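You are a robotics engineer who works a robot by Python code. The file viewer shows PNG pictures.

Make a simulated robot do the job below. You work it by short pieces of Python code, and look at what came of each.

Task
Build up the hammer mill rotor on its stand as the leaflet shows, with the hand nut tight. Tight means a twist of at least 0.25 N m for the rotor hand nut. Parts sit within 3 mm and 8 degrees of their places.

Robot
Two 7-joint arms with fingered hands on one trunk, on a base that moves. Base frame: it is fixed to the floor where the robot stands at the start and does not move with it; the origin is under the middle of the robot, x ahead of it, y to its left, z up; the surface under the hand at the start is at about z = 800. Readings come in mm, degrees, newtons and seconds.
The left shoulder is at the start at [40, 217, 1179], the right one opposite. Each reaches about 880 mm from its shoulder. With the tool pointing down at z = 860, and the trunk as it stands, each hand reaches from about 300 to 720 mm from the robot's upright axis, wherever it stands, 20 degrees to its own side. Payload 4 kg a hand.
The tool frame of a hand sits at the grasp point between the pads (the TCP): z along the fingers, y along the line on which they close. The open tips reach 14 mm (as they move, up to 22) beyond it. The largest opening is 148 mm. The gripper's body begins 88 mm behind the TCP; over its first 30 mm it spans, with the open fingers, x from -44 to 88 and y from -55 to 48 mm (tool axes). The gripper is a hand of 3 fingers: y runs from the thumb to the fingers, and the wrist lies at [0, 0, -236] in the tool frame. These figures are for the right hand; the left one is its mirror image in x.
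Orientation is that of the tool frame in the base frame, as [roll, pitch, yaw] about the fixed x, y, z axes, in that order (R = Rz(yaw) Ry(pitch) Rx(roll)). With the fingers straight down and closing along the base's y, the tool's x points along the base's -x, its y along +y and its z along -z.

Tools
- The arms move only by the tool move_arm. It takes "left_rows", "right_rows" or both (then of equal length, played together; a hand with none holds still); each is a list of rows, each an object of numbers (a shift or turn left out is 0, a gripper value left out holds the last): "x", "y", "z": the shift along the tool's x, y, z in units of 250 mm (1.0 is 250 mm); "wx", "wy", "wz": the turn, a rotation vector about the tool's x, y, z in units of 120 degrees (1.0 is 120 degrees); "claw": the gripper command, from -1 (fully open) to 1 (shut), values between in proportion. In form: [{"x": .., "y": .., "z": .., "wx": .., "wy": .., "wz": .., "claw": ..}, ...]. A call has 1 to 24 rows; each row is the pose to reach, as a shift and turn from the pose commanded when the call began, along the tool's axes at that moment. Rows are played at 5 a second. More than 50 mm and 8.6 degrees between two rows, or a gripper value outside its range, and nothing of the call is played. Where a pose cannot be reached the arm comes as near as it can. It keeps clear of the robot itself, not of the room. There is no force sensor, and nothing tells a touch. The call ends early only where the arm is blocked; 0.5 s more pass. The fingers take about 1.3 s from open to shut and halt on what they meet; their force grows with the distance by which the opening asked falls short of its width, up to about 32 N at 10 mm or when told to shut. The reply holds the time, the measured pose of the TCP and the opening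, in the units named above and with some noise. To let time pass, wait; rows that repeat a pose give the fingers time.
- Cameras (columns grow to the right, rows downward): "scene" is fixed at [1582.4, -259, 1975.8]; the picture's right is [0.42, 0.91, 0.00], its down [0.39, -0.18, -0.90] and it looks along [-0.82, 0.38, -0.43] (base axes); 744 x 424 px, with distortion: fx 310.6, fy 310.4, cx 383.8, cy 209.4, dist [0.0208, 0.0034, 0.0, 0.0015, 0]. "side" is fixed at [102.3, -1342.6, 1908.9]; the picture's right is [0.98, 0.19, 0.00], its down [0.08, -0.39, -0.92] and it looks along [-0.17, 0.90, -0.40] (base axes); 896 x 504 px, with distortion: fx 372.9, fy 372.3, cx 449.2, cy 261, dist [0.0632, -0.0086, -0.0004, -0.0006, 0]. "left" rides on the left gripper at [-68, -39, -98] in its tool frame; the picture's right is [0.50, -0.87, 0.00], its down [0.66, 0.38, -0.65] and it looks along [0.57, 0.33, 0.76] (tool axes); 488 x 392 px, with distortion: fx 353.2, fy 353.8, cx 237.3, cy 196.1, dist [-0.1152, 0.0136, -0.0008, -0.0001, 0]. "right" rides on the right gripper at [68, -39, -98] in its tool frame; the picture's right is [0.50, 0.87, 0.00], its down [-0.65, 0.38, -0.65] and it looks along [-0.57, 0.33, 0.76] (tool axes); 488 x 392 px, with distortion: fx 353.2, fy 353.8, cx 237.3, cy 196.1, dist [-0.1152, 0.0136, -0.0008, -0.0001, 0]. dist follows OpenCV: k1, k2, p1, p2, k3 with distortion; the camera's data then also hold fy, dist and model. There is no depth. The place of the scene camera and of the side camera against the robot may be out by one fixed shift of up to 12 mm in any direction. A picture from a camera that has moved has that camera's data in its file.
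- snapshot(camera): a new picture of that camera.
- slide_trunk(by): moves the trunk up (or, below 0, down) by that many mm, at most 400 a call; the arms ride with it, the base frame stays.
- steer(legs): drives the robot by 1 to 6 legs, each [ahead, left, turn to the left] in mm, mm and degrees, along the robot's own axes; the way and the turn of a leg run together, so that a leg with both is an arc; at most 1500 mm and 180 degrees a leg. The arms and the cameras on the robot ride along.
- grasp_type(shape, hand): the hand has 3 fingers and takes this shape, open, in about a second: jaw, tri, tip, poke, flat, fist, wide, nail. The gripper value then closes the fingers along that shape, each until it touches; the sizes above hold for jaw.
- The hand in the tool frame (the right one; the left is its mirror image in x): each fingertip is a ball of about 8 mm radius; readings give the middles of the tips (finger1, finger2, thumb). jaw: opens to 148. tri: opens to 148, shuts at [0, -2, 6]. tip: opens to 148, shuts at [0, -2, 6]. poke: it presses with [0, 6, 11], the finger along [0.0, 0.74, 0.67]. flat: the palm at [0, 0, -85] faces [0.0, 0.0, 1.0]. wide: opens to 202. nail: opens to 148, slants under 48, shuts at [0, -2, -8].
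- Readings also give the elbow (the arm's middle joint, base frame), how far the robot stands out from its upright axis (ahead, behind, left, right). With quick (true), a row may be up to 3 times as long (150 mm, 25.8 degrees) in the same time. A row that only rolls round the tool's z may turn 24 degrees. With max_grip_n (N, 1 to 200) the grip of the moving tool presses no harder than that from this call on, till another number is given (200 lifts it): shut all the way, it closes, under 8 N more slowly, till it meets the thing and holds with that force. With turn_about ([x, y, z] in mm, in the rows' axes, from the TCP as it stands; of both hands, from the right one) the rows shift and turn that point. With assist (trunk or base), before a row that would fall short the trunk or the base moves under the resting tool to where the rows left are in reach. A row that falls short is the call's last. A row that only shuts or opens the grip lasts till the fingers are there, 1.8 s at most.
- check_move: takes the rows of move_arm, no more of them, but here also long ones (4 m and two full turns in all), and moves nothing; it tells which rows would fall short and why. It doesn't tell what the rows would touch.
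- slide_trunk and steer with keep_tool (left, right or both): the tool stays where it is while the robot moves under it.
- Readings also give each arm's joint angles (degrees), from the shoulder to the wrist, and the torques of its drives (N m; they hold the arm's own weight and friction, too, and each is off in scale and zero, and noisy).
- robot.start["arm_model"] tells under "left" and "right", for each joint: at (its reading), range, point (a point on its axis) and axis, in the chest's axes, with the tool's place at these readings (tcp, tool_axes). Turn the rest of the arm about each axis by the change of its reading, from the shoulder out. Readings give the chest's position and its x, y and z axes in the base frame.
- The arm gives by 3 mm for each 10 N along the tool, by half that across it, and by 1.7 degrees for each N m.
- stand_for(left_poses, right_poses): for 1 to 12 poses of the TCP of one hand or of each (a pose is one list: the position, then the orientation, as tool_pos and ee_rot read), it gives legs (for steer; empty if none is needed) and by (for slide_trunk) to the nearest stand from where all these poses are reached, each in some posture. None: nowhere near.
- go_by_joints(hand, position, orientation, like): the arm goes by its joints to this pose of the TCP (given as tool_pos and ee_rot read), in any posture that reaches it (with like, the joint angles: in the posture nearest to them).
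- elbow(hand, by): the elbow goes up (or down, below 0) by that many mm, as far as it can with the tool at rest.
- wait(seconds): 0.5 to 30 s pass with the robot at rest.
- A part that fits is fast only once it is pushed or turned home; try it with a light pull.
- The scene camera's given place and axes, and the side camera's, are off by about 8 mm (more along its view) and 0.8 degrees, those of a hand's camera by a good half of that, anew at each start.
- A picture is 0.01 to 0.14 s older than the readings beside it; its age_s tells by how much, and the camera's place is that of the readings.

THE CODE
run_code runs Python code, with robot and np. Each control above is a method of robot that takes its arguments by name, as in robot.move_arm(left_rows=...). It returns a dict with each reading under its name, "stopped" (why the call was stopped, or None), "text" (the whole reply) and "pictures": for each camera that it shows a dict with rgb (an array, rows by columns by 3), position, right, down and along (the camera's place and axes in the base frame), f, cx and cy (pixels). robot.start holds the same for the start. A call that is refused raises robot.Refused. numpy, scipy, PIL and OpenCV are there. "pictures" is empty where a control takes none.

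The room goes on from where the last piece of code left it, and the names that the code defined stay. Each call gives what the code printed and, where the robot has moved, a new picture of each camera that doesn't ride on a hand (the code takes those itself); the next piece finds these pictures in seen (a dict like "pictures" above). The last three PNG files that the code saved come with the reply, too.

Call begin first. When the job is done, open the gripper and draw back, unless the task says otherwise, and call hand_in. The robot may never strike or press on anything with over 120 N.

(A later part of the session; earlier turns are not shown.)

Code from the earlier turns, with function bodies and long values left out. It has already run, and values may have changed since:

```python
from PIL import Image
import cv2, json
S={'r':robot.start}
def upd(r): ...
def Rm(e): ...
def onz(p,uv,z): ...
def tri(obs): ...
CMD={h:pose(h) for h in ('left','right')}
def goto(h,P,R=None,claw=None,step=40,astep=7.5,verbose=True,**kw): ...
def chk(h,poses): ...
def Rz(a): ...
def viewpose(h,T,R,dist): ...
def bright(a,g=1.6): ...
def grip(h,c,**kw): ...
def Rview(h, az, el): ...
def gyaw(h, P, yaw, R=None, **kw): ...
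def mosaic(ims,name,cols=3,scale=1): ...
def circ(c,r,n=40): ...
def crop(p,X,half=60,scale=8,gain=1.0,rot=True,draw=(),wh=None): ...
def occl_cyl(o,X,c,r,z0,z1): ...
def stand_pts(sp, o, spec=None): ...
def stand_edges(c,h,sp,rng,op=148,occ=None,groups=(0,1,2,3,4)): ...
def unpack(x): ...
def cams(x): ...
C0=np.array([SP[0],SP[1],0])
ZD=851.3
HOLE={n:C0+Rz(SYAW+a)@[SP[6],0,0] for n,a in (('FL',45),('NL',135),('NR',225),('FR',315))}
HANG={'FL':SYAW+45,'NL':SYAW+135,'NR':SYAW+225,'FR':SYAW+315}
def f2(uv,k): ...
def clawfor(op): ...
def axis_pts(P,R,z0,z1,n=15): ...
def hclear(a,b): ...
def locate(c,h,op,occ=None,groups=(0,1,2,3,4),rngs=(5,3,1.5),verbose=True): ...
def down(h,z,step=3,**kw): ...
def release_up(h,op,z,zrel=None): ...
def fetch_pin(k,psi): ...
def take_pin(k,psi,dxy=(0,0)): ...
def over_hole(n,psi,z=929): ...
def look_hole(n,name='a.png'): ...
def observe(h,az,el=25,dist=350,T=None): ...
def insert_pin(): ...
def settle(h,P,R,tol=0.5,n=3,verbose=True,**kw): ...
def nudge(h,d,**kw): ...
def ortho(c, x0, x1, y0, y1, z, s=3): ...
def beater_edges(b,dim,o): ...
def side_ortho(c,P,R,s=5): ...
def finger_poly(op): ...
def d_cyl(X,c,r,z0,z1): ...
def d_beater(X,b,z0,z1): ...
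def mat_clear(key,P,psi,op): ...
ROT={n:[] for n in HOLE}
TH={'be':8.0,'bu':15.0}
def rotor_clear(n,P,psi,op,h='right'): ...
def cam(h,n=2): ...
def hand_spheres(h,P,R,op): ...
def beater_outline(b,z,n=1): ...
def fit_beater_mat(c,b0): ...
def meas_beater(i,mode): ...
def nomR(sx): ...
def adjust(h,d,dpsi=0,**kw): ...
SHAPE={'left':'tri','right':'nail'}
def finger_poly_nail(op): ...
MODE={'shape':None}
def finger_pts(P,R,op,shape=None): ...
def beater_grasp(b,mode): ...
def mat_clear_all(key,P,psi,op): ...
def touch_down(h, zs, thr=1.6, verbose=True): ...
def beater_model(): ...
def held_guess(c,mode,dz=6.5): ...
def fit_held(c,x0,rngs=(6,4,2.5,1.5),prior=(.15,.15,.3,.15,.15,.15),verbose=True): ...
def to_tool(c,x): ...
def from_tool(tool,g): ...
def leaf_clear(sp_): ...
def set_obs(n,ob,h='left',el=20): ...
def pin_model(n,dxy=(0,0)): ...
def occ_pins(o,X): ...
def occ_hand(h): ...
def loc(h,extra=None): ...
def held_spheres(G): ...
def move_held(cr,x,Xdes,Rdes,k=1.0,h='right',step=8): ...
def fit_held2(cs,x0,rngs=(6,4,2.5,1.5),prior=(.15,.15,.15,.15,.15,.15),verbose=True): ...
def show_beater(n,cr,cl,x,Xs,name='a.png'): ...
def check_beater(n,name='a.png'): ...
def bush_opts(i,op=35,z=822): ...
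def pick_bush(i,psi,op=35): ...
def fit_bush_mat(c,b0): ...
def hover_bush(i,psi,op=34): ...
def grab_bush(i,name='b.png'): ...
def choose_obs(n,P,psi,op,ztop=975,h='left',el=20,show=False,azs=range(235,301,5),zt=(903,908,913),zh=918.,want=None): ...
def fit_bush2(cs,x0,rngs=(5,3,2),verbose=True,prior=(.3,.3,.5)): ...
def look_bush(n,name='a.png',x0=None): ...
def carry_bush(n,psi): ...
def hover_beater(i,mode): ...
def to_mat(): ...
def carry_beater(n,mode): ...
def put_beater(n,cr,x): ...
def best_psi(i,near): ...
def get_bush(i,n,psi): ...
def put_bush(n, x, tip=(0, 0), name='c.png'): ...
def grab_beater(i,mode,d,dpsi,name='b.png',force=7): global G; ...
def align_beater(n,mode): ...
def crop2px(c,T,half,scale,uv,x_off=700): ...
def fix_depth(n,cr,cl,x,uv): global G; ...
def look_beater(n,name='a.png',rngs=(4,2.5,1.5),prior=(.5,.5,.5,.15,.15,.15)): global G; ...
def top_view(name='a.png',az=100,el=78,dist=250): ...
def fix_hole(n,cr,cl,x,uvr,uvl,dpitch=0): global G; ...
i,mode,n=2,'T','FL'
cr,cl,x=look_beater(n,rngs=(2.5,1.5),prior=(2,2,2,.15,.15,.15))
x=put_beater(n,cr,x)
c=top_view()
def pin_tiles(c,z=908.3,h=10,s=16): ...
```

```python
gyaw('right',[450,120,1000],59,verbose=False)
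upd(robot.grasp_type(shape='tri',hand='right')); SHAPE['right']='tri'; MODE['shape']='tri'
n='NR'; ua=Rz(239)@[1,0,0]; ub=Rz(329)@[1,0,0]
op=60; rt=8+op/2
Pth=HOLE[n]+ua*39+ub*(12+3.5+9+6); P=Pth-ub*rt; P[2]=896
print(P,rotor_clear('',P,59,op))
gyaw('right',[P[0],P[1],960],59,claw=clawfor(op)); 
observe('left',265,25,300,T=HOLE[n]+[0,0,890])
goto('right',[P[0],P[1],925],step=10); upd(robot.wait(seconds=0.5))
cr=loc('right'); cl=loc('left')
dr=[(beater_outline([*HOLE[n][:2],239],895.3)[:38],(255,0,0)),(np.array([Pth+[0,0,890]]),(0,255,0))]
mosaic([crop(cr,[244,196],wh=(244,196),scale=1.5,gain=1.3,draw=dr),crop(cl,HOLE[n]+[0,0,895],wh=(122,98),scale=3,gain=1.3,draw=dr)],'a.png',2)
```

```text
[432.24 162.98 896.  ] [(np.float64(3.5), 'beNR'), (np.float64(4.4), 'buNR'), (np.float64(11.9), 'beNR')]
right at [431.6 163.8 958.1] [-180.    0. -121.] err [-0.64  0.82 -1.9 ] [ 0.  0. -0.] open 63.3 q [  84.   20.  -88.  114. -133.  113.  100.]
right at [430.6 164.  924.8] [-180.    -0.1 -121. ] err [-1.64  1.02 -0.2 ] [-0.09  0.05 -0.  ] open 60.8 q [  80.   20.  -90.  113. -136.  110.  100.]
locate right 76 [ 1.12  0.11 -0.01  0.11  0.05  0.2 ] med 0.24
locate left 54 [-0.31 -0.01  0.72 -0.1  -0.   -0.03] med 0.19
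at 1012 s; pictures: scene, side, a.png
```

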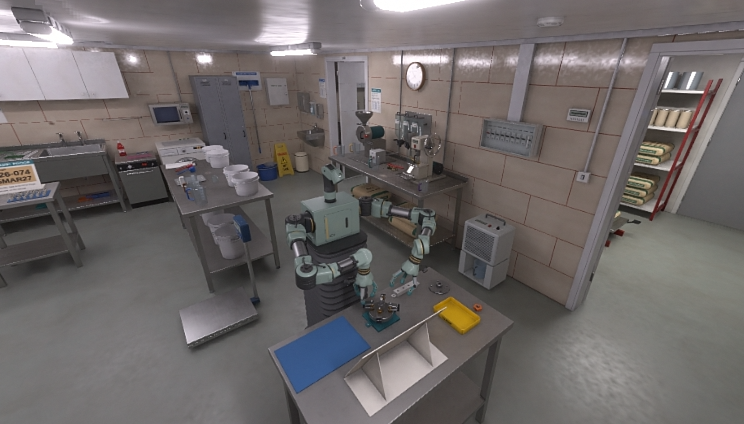

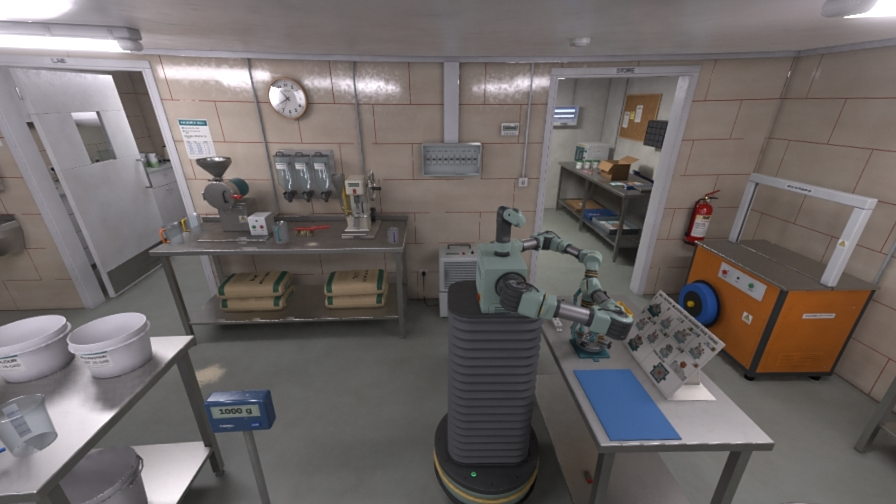

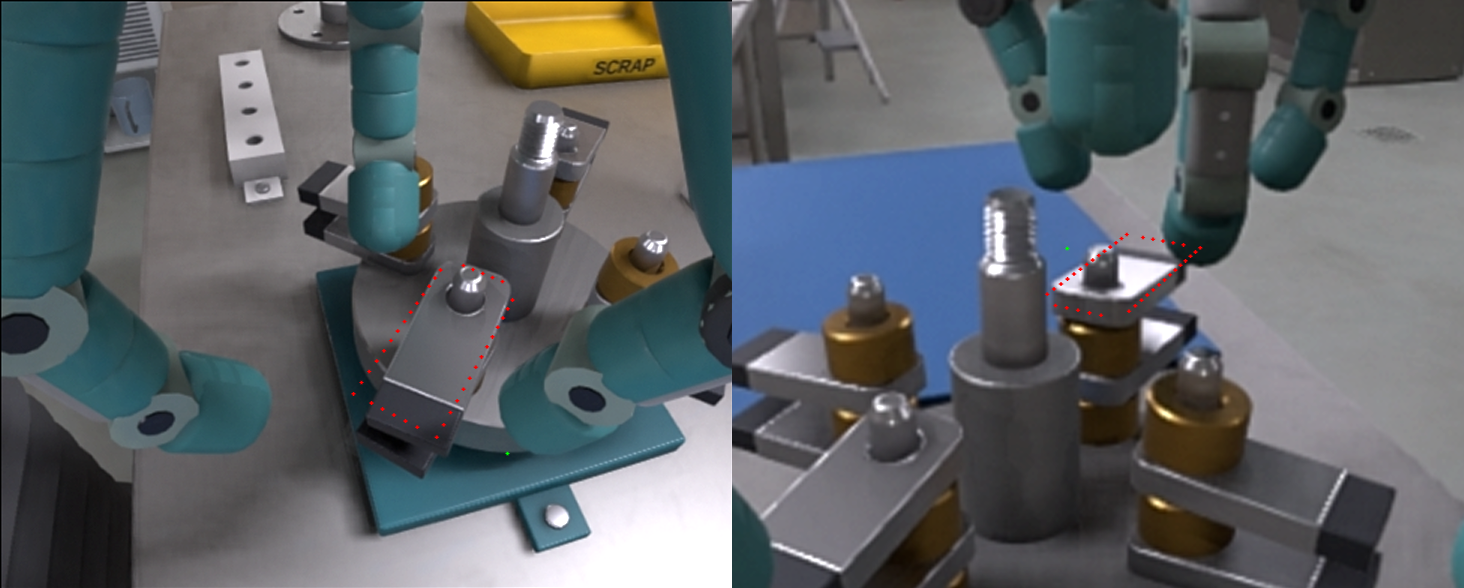

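```python
op=72; rt=8+op/2
P=Pth-ub*rt; P[2]=895; print(rotor_clear('',P,59,op))
goto('right',[P[0],P[1],925],claw=clawfor(op),step=4); upd(robot.wait(seconds=0.5))
for z in (910,900,895): down('right',z,step=5)
def yaw_of(n,x0=None,name='a.png'):
    upd(robot.wait(seconds=0.5)); cr=loc('right'); cl=loc('left'); zt=ZD+sum(TH[k] for k in ROT[n])
    x,Xs=fit_held2([cr,cl],np.r_[HOLE[n][:2],zt+1.5,0,7,HANG[n]+4] if x0 is None else x0,prior=(.6,.6,.6,.15,.15,.1))
    dr=[(Xs[0],(255,0,0))]
    mosaic([crop(cr,[244,196],wh=(244,196),scale=1.5,gain=1.3,draw=dr),crop(cl,HOLE[n]+[0,0,895],wh=(122,98),scale=3,gain=1.3,draw=[(Xs[1],(255,0,0))])],name,2)
    return x
xb=yaw_of(n)
goto('right',CMD['right'][0]-ub*5,step=1.5); xb=yaw_of(n,xb,'b.png')
```

```text
[(np.float64(7.5), 'beNR'), (np.float64(12.5), 'buNR'), (np.float64(13.8), 'beNR')]
right at [427.2 167.4 922.7] [-180.    0. -121.] err [ 0.1   1.33 -2.3 ] [ 0.  0. -0.] open 71.8 q [  80.   19.  -90.  113. -136.  111.  101.]
z 910 err [-0.4   1.33 -2.1 ] [ 0.  0. -0.] tq [14.88, -1.0, 5.87, 0.51] open 71.8
z 900 err [-0.6   1.13 -0.9 ] [ 0.  0. -0.] tq [14.11, -0.7, 5.99, 0.6] open 71.8
z 895 err [0.   2.83 0.  ] [ 0.  0. -0.] tq [14.33, -0.77, 5.36, 1.19] open 71.8
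locate right 71 [-0.37 -0.17  0.9   0.08  0.18  0.17] med 0.18
locate left 53 [-0.08  0.28  0.78 -0.08 -0.07 -0.  ] med 0.11
held2 [76, 82] [458.1  191.13 897.53  -0.42   8.4  244.1 ] in tool [-37.3  -14.88  -3.87] med 0.51
right at [423.2 169.2 894.1] [-180.    0. -121.] err [ 0.39  0.55 -0.9 ] [ 0.  0. -0.] open 71.8 q [  76.   19.  -92.  112. -139.  109.  102.]
locate right 67 [ 0.35 -0.67  0.06  0.17  0.2   0.29] med 0.16
locate left 52 [-0.38  0.1   0.79 -0.08  0.01 -0.03] med 0.12
held2 [79, 84] [458.16 191.34 897.48  -0.33   8.45 244.13] in tool [-37.97 -19.49  -3.27] med 0.54
at 1018 s; pictures: scene, side, a.png, b.png
```

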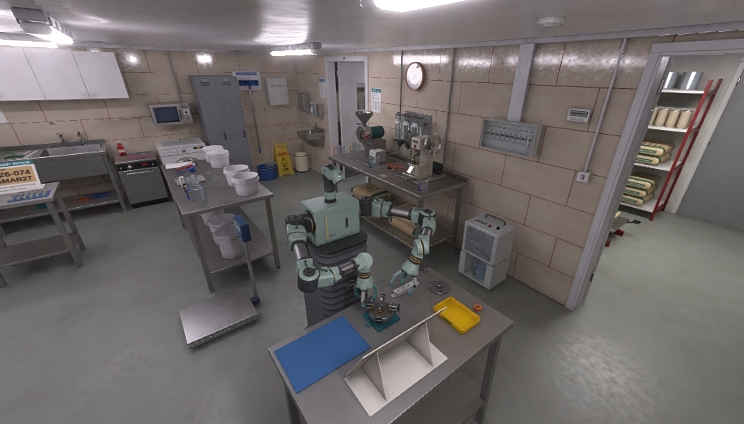

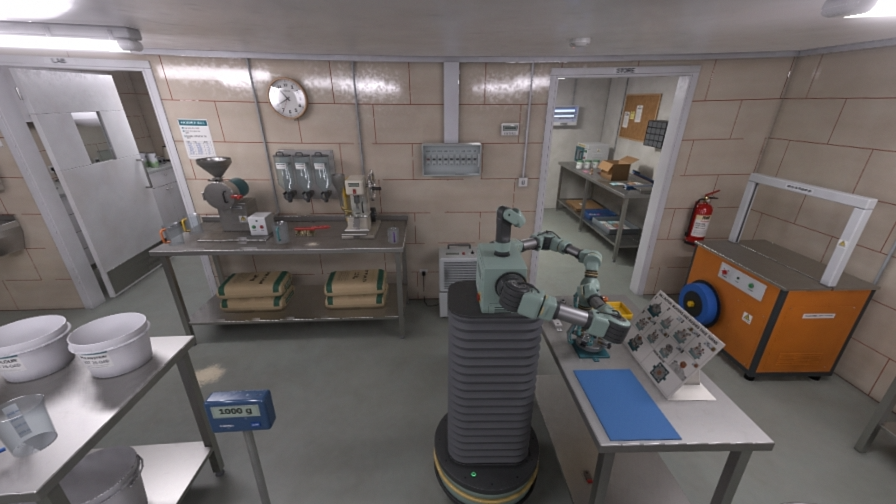

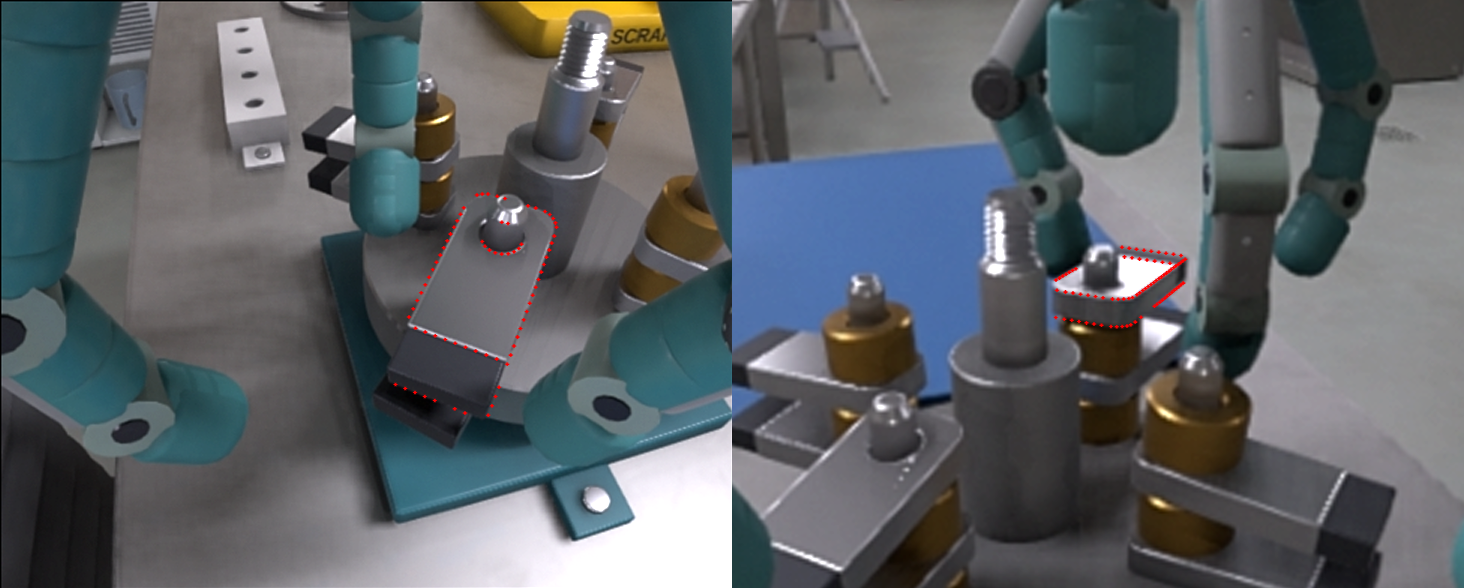

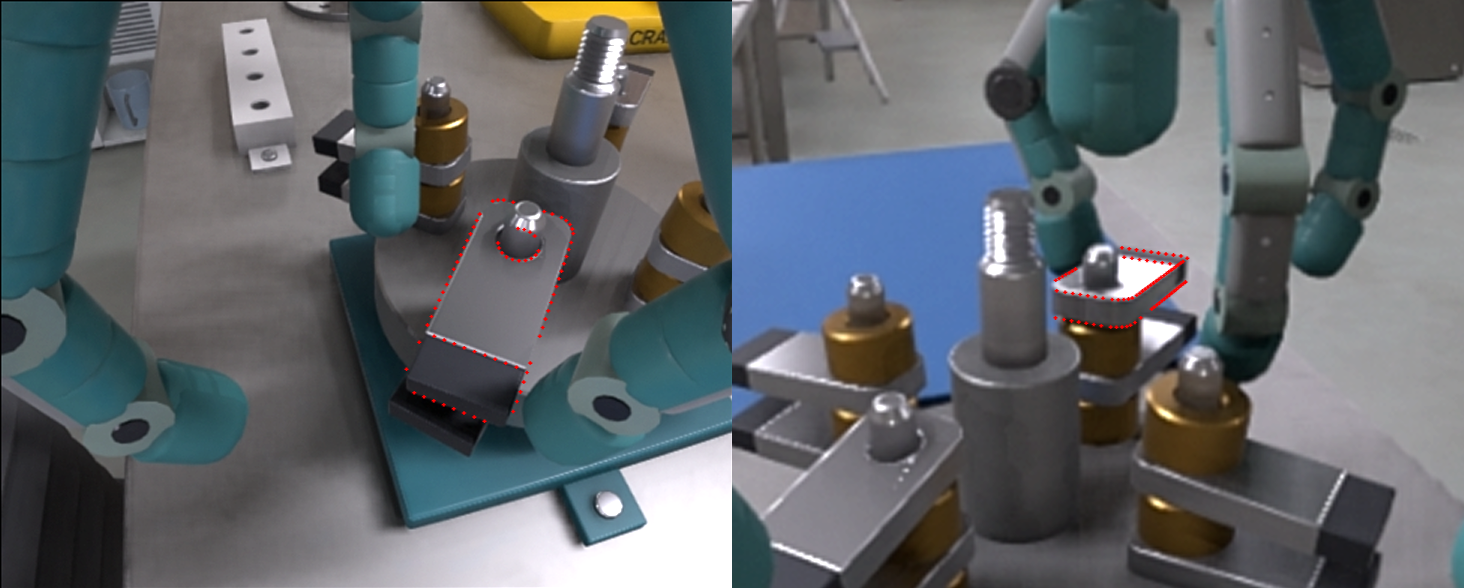

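```python
for k in range(8):
    goto('right',CMD['right'][0]-ub*1.1,step=1.1,verbose=False); xb=yaw_of(n,xb,'b.png')
    if xb[5]<240.2: break
goto('right',CMD['right'][0]+ub*6,step=2,verbose=False); xb=yaw_of(n,xb,'b.png')
P=CMD['right'][0]; goto('right',[P[0],P[1],930],step=10,verbose=False); goto('right',[P[0],P[1],980],step=25)
```

```text
locate right 68 [-0.15 -0.42  0.34  0.19  0.33  0.23] med 0.16
locate left 54 [-0.15  0.25  0.85 -0.06 -0.04 -0.  ] med 0.13
held2 [74, 82] [458.13 191.11 897.3   -0.25   8.45 244.69] in tool [-37.85 -20.62  -3.92] med 0.51
locate right 67 [ 0.81 -0.3   0.49  0.25  0.35  0.16] med 0.2
locate left 54 [-0.39  0.09  0.77 -0.07  0.02 -0.08] med 0.15
held2 [70, 82] [458.24 191.45 897.43  -0.13   8.56 244.89] in tool [-38.04 -21.27  -3.56] med 0.43
locate right 62 [-0.13 -0.02 -0.1   0.05  0.35  0.28] med 0.18
locate left 54 [-0.32  0.17  0.9  -0.04  0.04 -0.11] med 0.21
held2 [70, 82] [458.07 191.22 897.2   -0.47   8.51 244.28] in tool [-37.41 -22.34  -4.12] med 0.45
locate right 61 [ 0.39 -0.48  0.42  0.12  0.29  0.34] med 0.29
locate left 54 [-0.54  0.1   0.81 -0.09  0.04  0.  ] med 0.18
held2 [71, 78] [457.91 191.06 897.42  -0.13   8.62 243.  ] in tool [-38.07 -22.94  -4.22] med 0.45
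locate right 65 [ 0.22 -0.16  0.47  0.15  0.26  0.38] med 0.25
locate left 55 [-0.38  0.19  0.83 -0.07  0.01 -0.01] med 0.15
held2 [71, 81] [457.47 191.31 897.39   0.69   8.4  241.35] in tool [-36.84 -24.1   -3.52] med 0.46
locate right 65 [-0.42  0.82  0.25  0.22  0.26  0.23] med 0.33
locate left 54 [-0.36  0.17  1.04 -0.05  0.01 -0.01] med 0.16
held2 [73, 79] [457.61 191.46 897.45   0.93   8.65 240.31] in tool [-37.63 -24.73  -3.56] med 0.38
locate right 65 [-0.26  0.31  0.05  0.43  0.45  0.38] med 0.29
locate left 54 [-0.26  0.14  0.77 -0.08 -0.01 -0.05] med 0.19
held2 [75, 82] [457.74 191.55 897.62   1.51   8.63 238.98] in tool [-37.99 -25.64  -4.05] med 0.41
locate right 68 [ 0.4  -0.03  0.64  0.07  0.24  0.22] med 0.21
locate left 56 [-0.32  0.18  0.94 -0.06  0.01 -0.02] med 0.18
held2 [76, 85] [457.62 191.03 897.48   0.39   8.86 239.8 ] in tool [-37.24 -20.2   -4.22] med 0.4
right at [420.4 171.5 980.1] [-180.    0. -121.] err [-0.96  1.98  0.1 ] [ 0.  0. -0.] open 72.2 q [  86.   18.  -86.  115. -132.  115.  101.]
at 1030 s; pictures: scene, side, b.png
```

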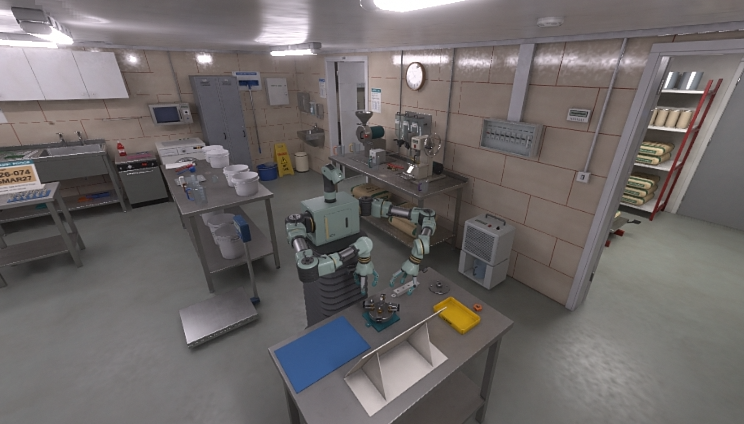

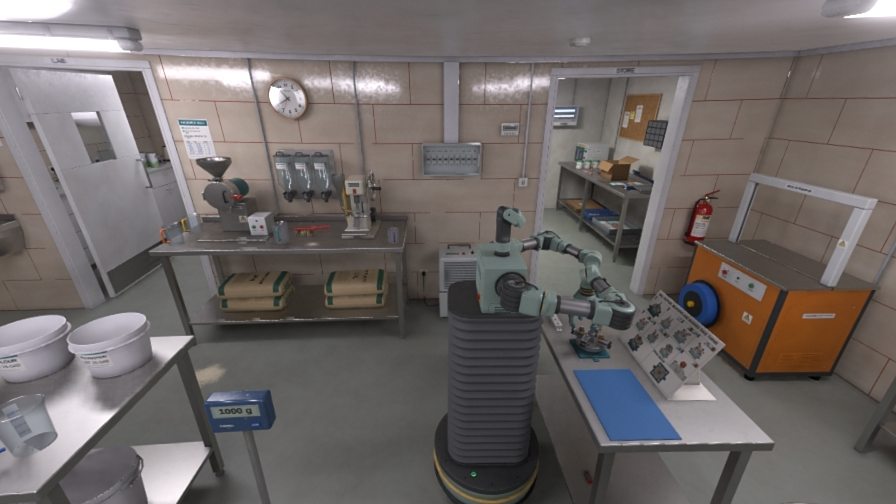

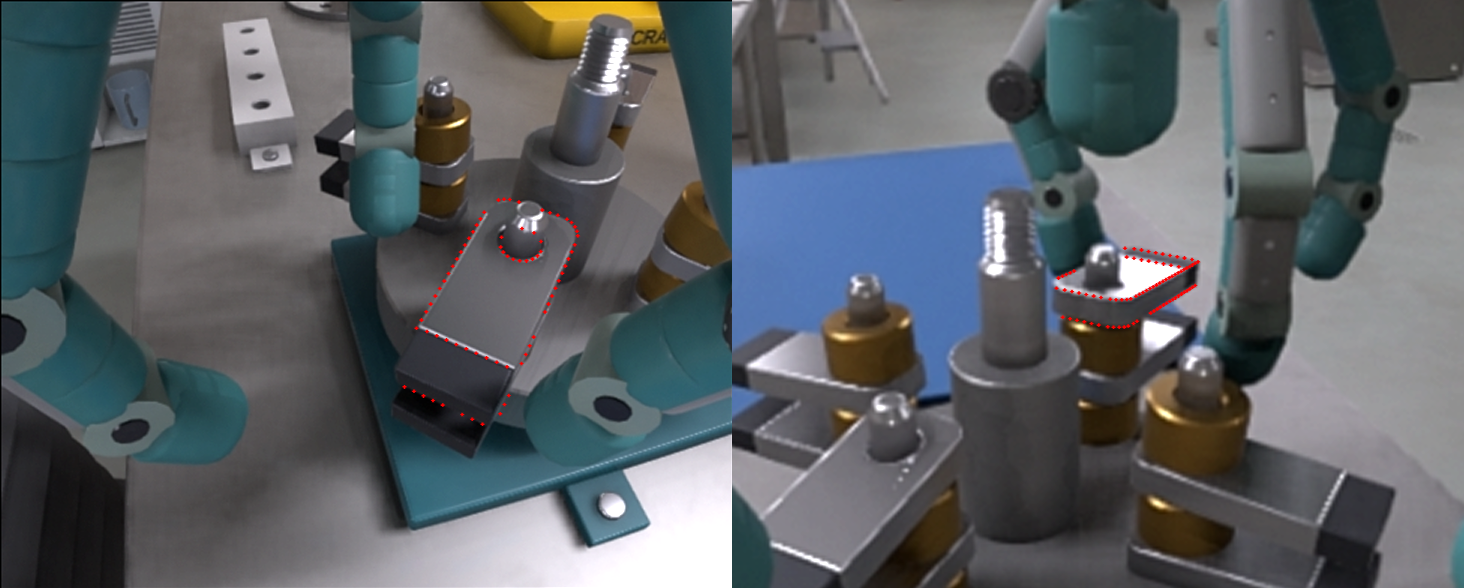

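```python
gyaw('right',[470,60,990],60,verbose=False)
P=CMD['left'][0]; goto('left',[P[0],P[1]+40,990],verbose=False)
D0=np.array([430,622,805.])
grip('left',-1)
vs=[]
for az,el,dist in [(150,60,260),(60,50,260)]:
    R=Rview('left',az,el); P=viewpose('left',D0,R,dist); print(P, chk('left',[(P,R)]))
```

```text
[491.72 586.05 919.23] every row is in reach
left fingertips at the last pose, as now bent (base frame): [[562.0, 627.0, 920.0], [422.0, 626.0, 897.0], [491.0, 504.0, 920.0]]
[384.67 544.04 905.09] every row is in reach
left fingertips at the last pose, as now bent (base frame): [[424.0, 473.0, 899.0], [424.0, 615.0, 897.0], [301.0, 544.0, 899.0]]
at 1033 s; pictures: scene, side
```

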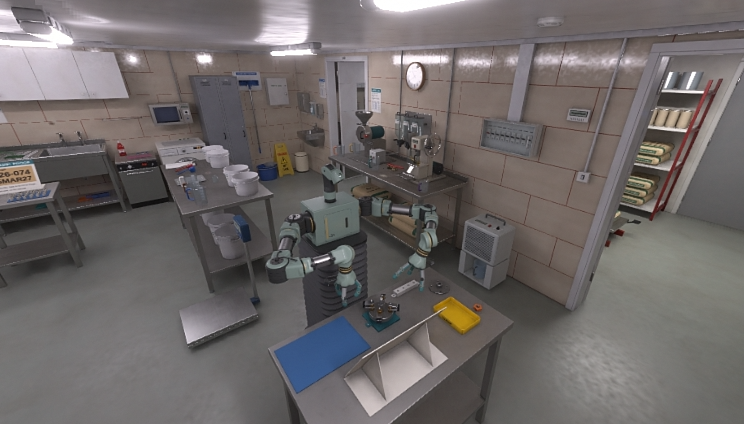

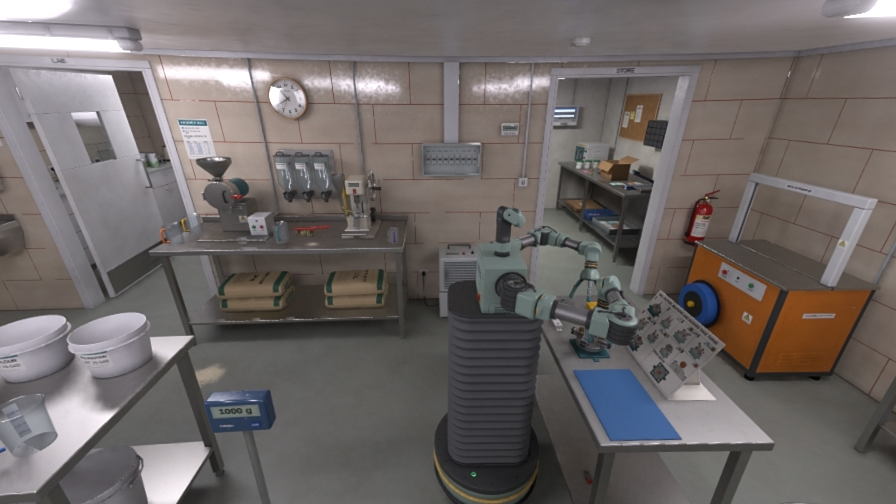

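```python
gyaw('left',[440,540,990],100,verbose=False)
vs=[]
for az,el,dist in [(240,45,270),(150,62,260),(75,48,270)]:
    R=Rview('left',az,el); P=viewpose('left',D0,R,dist)
    gyaw('left',P,az-150,R); upd(robot.wait(seconds=0.5)); vs.append(cam('left'))
mosaic([crop(v,[244,196],wh=(244,196),scale=1.6,gain=1.2) for v in vs],'a.png',2)
```

```text
left at [481.3 715.  900.1] [177.8  -3.8 -90. ] err [-1.75  1.66 -3.82] [-0.16  0.1  -0.07] open 148.1 q [  87.   46. -107.   44. -102.   94.  -44.]
left at [485.4 587.  920.7] [-173.3   10.9 -179.4] err [-2.83 -1.06 -0.95] [-0.22  0.16 -0.07] open 148.1 q [  92.   58. -106.   88. -106.   74.  -95.]
left at [401.1 523.8 909.6] [179.6  -0.7 105.3] err [-2.67 -1.38  0.29] [-0.38  0.1   0.3 ] open 148.1 q [ 102.   56. -122.  109. -114.   80. -148.]
at 1045 s; pictures: scene, side, a.png
```

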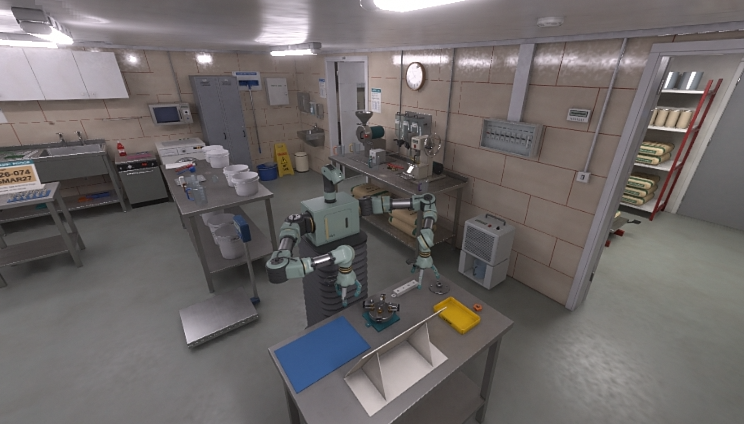

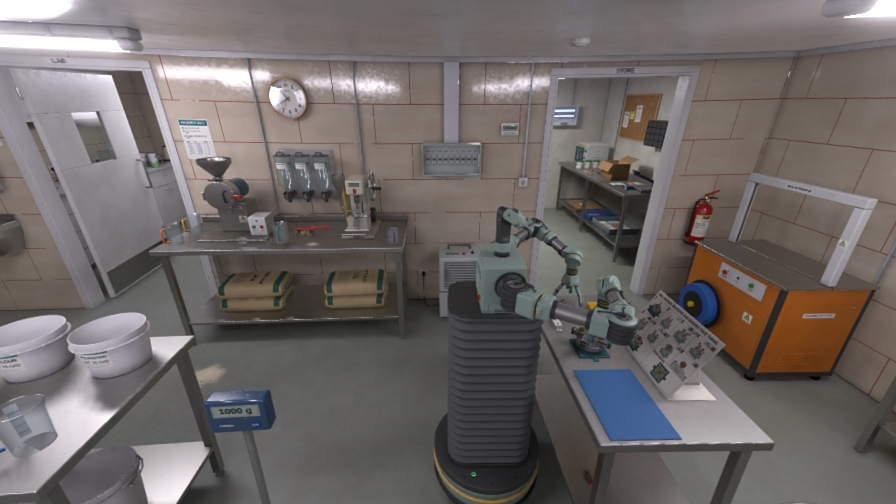

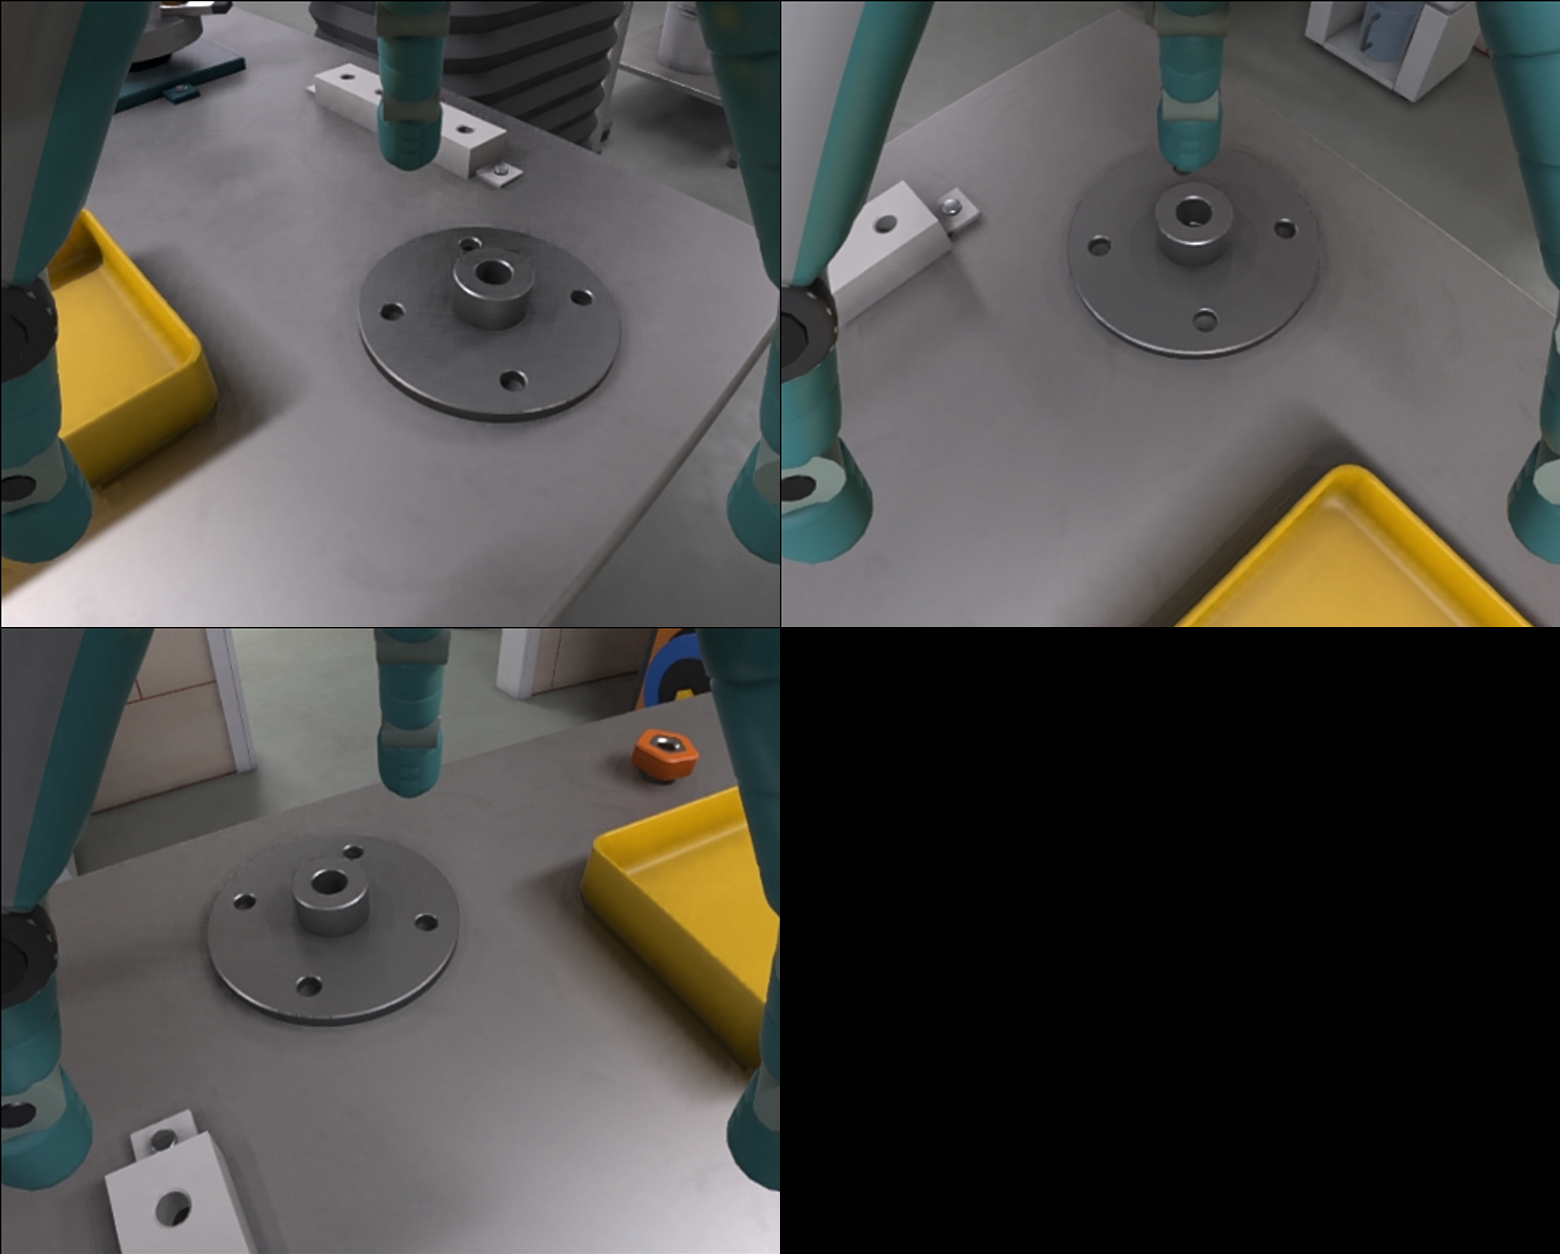

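```python
def m2p(X,Y,ox=0,oy=0,s=1.6): return np.array([488-(X-ox)/s,392-(Y-oy)/s])
hub=[m2p(493,272),m2p(1193,211,780),m2p(330,882,0,627)]
Xh,e=tri(list(zip(vs,hub))); print('hub',Xh,e)
hs=[[m2p(*p) for p in [(392,311),(513,380),(581,297),(469,244)]],[m2p(*p,780) for p in [(1099,245),(1205,320),(1285,228)]],[m2p(*p,0,627) for p in [(244,901),(353,852),(426,922),(309,986)]]]
pts=[(k,uv,onz(vs[k],uv,807)) for k in range(3) for uv in hs[k]]
grp={}
for k,uv,X in pts:
    X=np.ravel(X); a=np.degrees(np.arctan2(*(X-Xh)[1::-1]))%360; print(k,X,round(a,1)); grp.setdefault(int((a-20)%360//90),[]).append((vs[k],uv))
HX=[]
for g in sorted(grp):
    X,e=tri(grp[g]); HX.append(X); print(g,X,np.round(e,1).tolist(),np.linalg.norm((X-Xh)[:2]),np.degrees(np.arctan2(*(X-Xh)[1::-1])))
HX=np.array(HX); Dc=HX.mean(0); print(Dc)
ims=[]
for v in vs:
    dr=[(circ(Dc,62.6,48)[0],(255,0,0)),(circ([*Dc[:2],Xh[2]],18,24)[0],(0,255,0)),(circ([*Dc[:2],Xh[2]],8.5,16)[0],(0,255,0)),(circ([*Dc[:2],801],62.6,48)[0],(0,255,255))]+[(circ(h,5.5,12)[0],(255,255,0)) for h in HX]
    ims.append(crop(v,Dc,95,4,1.4,draw=dr))
mosaic(ims,'a.png',2)
```

```text
hub [396.34 642.05 829.44] [array([ 0.9, -0. ]), array([-0.3, -0.3]), array([1.1, 0.2])]
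0 [436.78 622.2  807.  ] 333.8
0 [411.86 683.6  807.  ] 69.5
0 [350.7  658.95 807.  ] 159.7
0 [375.79 597.55 807.  ] 245.2
1 [376.17 600.06 807.  ] 244.3
1 [437.86 624.54 807.  ] 337.1
1 [412.96 686.13 807.  ] 69.3
2 [353.74 663.15 807.  ] 153.7
2 [415.51 687.09 807.  ] 66.9
2 [440.16 625.93 807.  ] 339.8
2 [378.69 601.14 807.  ] 246.7
0 [414.32 684.77 809.5 ] [[1.3, -0.3], [-0.1, -0.0], [1.0, 0.3]] 46.34739753780508 67.1723841455592
1 [353.71 660.74 809.61] [[0.5, -0.2], [0.5, 0.3]] 46.551538213712846 156.33146271998328
2 [378.1  599.68 809.34] [[0.6, 0.0], [-0.2, -0.3], [0.9, 0.2]] 46.13373139450859 -113.29352364368886
3 [438.75 624.01 809.39] [[1.2, -0.1], [-0.1, 0.2], [0.9, 0.0]] 46.088080330845294 -23.044911057740848
[396.22 642.3  809.46]
at 1045 s; pictures: a.png
```

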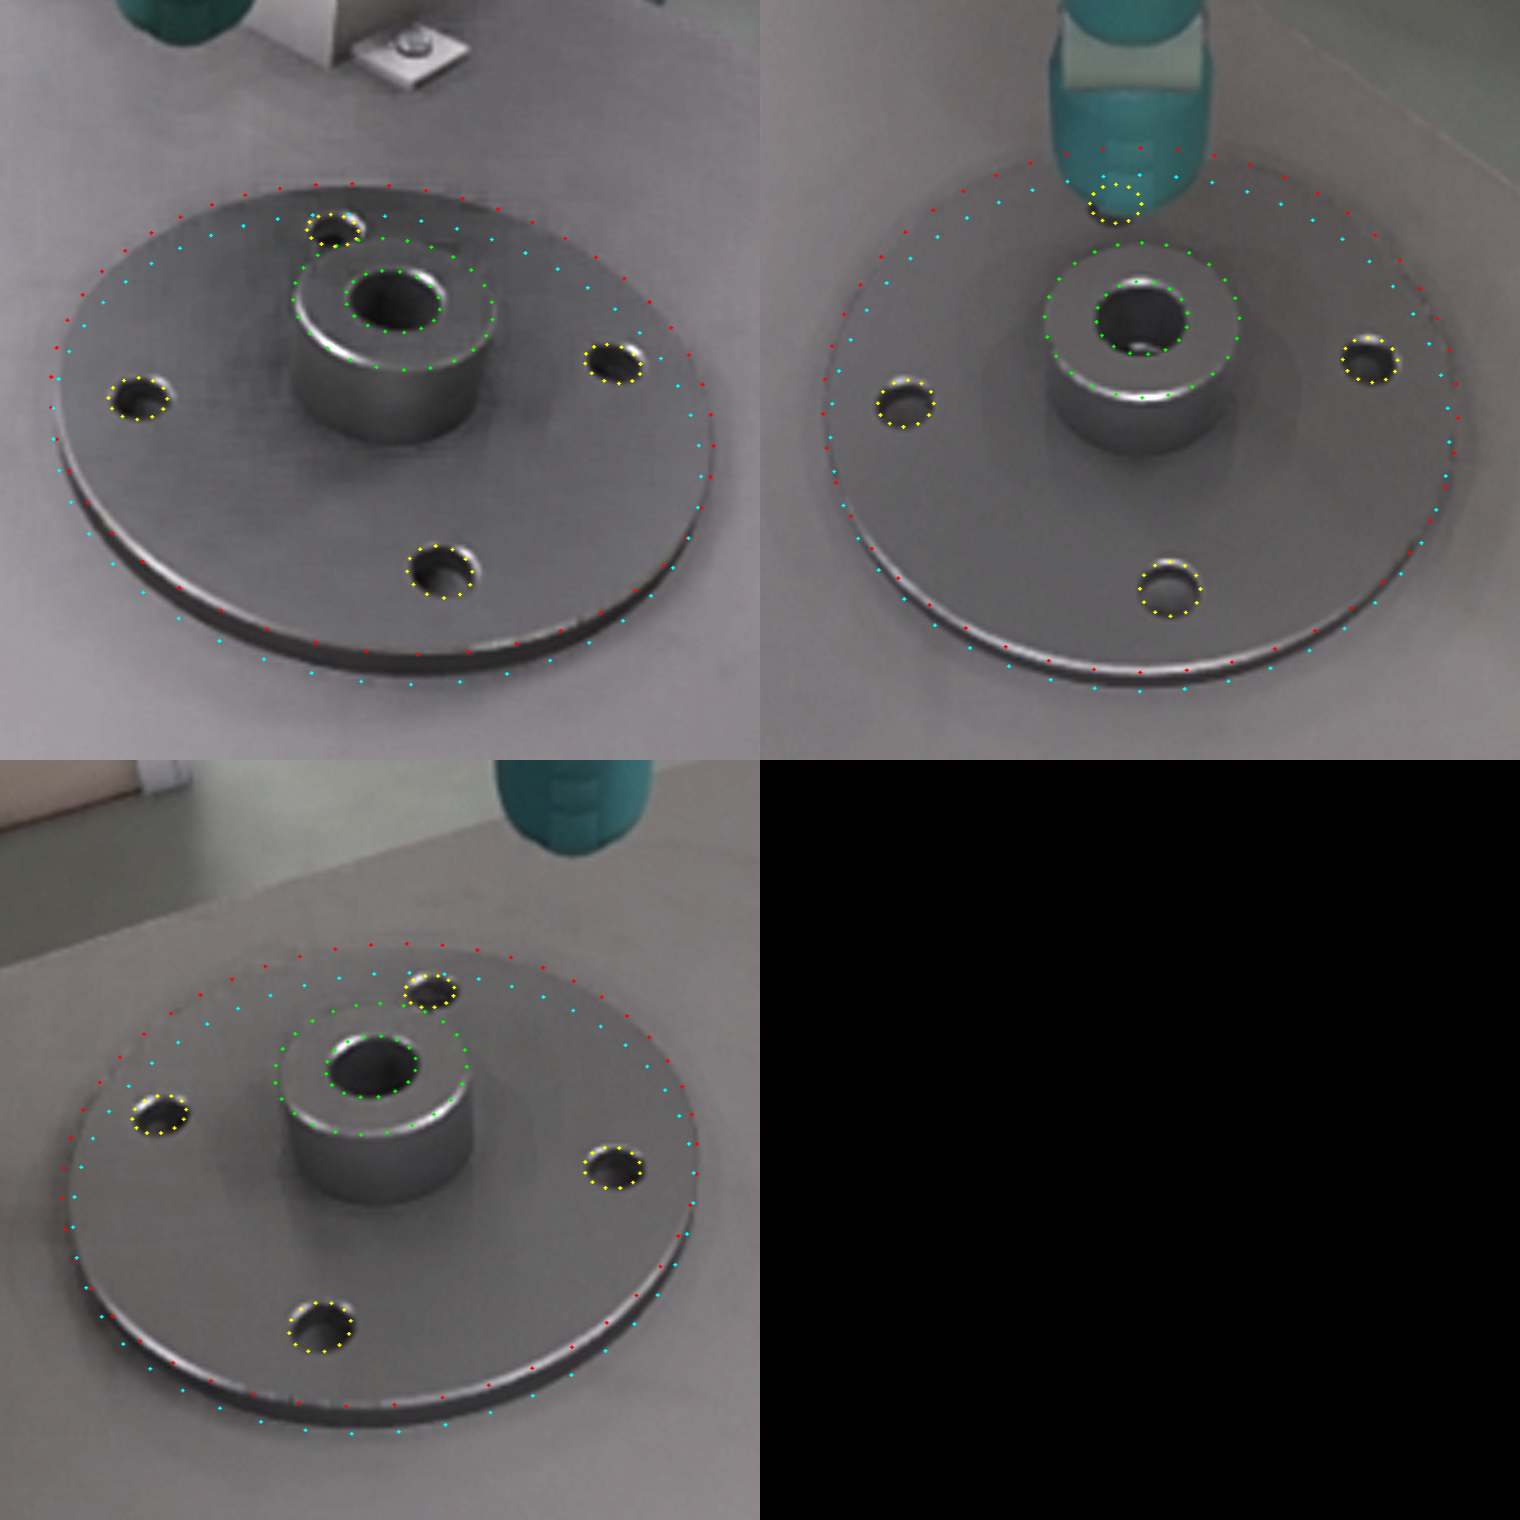

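```python
RH=46.4
def disc_pts(x):
    R=Rm(x[3:]); o=np.array(x[:3]); f=lambda M:o+M@R.T
    holes=np.vstack([circ([RH*np.cos(a),RH*np.sin(a),0],5.4,12)[0] for a in np.arange(4)*np.pi/2])
    return [(f(circ([0,0,0],62.2,60)[0]),(255,0,0)),(f(circ([0,0,-6.3],62.2,60)[0]),(0,255,255)),(f(circ([0,0,20],18,24)[0]),(0,255,0)),(f(circ([0,0,20],8.5,16)[0]),(0,255,0)),(f(holes),(255,255,0))]
xd=np.r_[Dc,0,0,66.8]
gyaw('left',[400,600,930],51.8,claw=clawfor(62),verbose=False)
goto('left',[Dc[0],Dc[1],900],verbose=False); goto('left',[Dc[0],Dc[1],862],step=10); upd(robot.wait(seconds=0.5))
c=cam('left'); Image.fromarray(crop(c,[244,196],wh=(244,196),scale=2.5,gain=1.4,draw=disc_pts(xd))).save('a.png'); print(c['tool'][0])
```

```text
left at [395.1 642.2 860.3] [-179.8   -0.2 -128.3] err [-1.12 -0.1  -1.7 ] [-0.28 -0.03 -0.1 ] open 62.4 q [  85.   64. -107.   90. -115.   81.  -47.]
[395.57 642.52 860.05]
at 1052 s; pictures: scene, side, a.png
```

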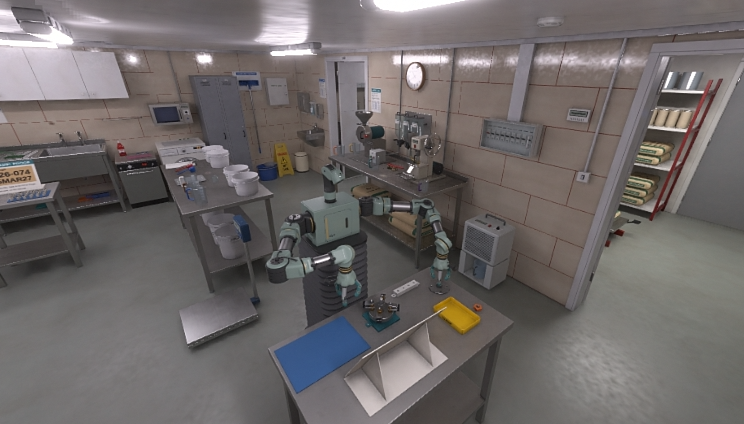

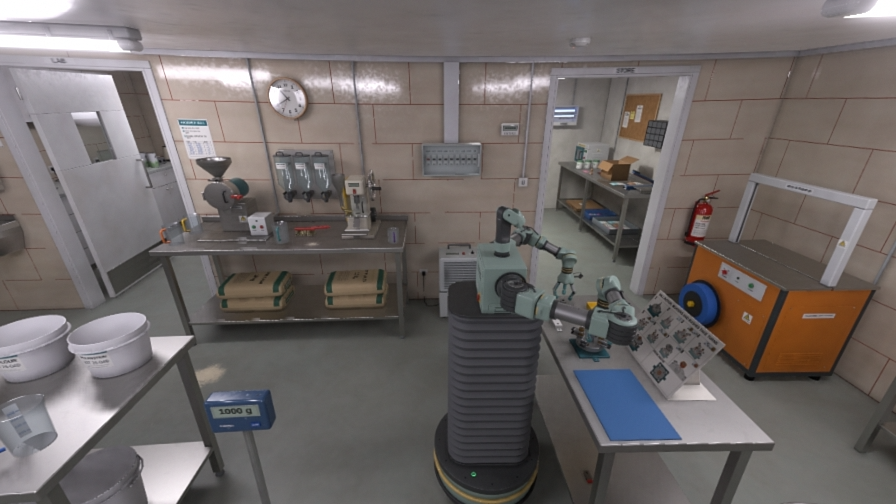

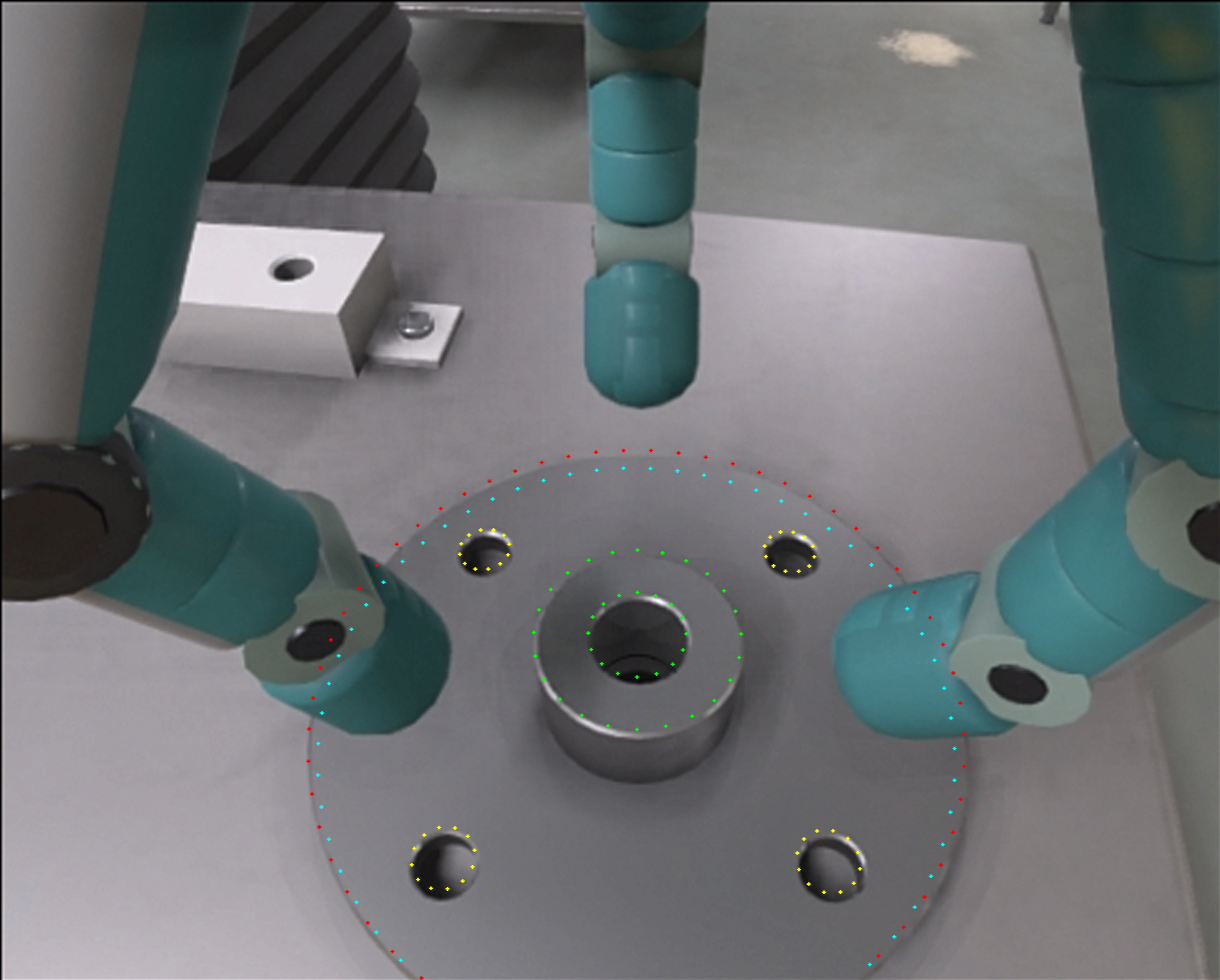

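```python
adjust('left',np.array([1.3,0.4,0]))
for z in (845,835,830,827.5): down('left',z,step=5)
print(S['r']['left_joint torques'])
r=grip('left',1,max_grip_n=26); print(r['left_opening'],r['left_fingertips'])
upd(robot.wait(seconds=0.5)); c1=cam('left')
down('left',842,step=3); upd(robot.wait(seconds=1.0)); print(S['r']['left_opening'],S['r']['left_fingertips'],S['r']['left_joint torques'])
c2=cam('left')
xd1=np.r_[c1['tool'][0][:2],809.3,0,0,66.8]; GD=to_tool(c1,xd1); print(GD[0])
mosaic([crop(c1,[244,196],wh=(244,196),scale=1.6,gain=1.4,draw=disc_pts(xd1)),crop(c2,[244,196],wh=(244,196),scale=1.6,gain=1.4,draw=disc_pts(from_tool(c2['tool'],GD)))],'a.png',2)
```

```text
z 845 err [-1.12 -1.2  -0.8 ] [-0.28 -0.03 -0.1 ] tq [14.33, 2.23, 5.54, -0.17] open 62.4
z 835 err [-1.72 -0.6  -1.3 ] [-0.22  0.05 -0.1 ] tq [13.87, 2.16, 5.58, -0.65] open 62.4
z 830 err [-0.62  0.2  -1.  ] [-0.2 -0.1  0.2] tq [13.79, 2.14, 5.43, -0.35] open 62.4
z 827.5 err [-1.12 -0.9  -0.9 ] [-0.14 -0.02  0.2 ] tq [13.71, 2.32, 5.33, -0.12] open 62.4
[13.71, 2.32, 5.33, -0.12, -0.09, -0.09, -0.04]
32.3 [[-19.7, 10.6, 5.0], [19.4, 11.6, 4.9], [-0.9, -22.1, 5.9]]
z 842 err [-1.82 -0.   -2.4 ] [-0.12 -0.16  0.1 ] tq [17.77, 1.84, 7.84, -0.63] open 32.3
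32.3 [[-19.7, 10.6, 5.0], [19.9, 12.2, 5.0], [0.4, -21.4, 5.4]] [17.73, 2.52, 7.56, -0.29, 0.01, 0.04, -0.09]
[-0.06  0.05 14.74]
at 1061 s; pictures: scene, side, a.png
```

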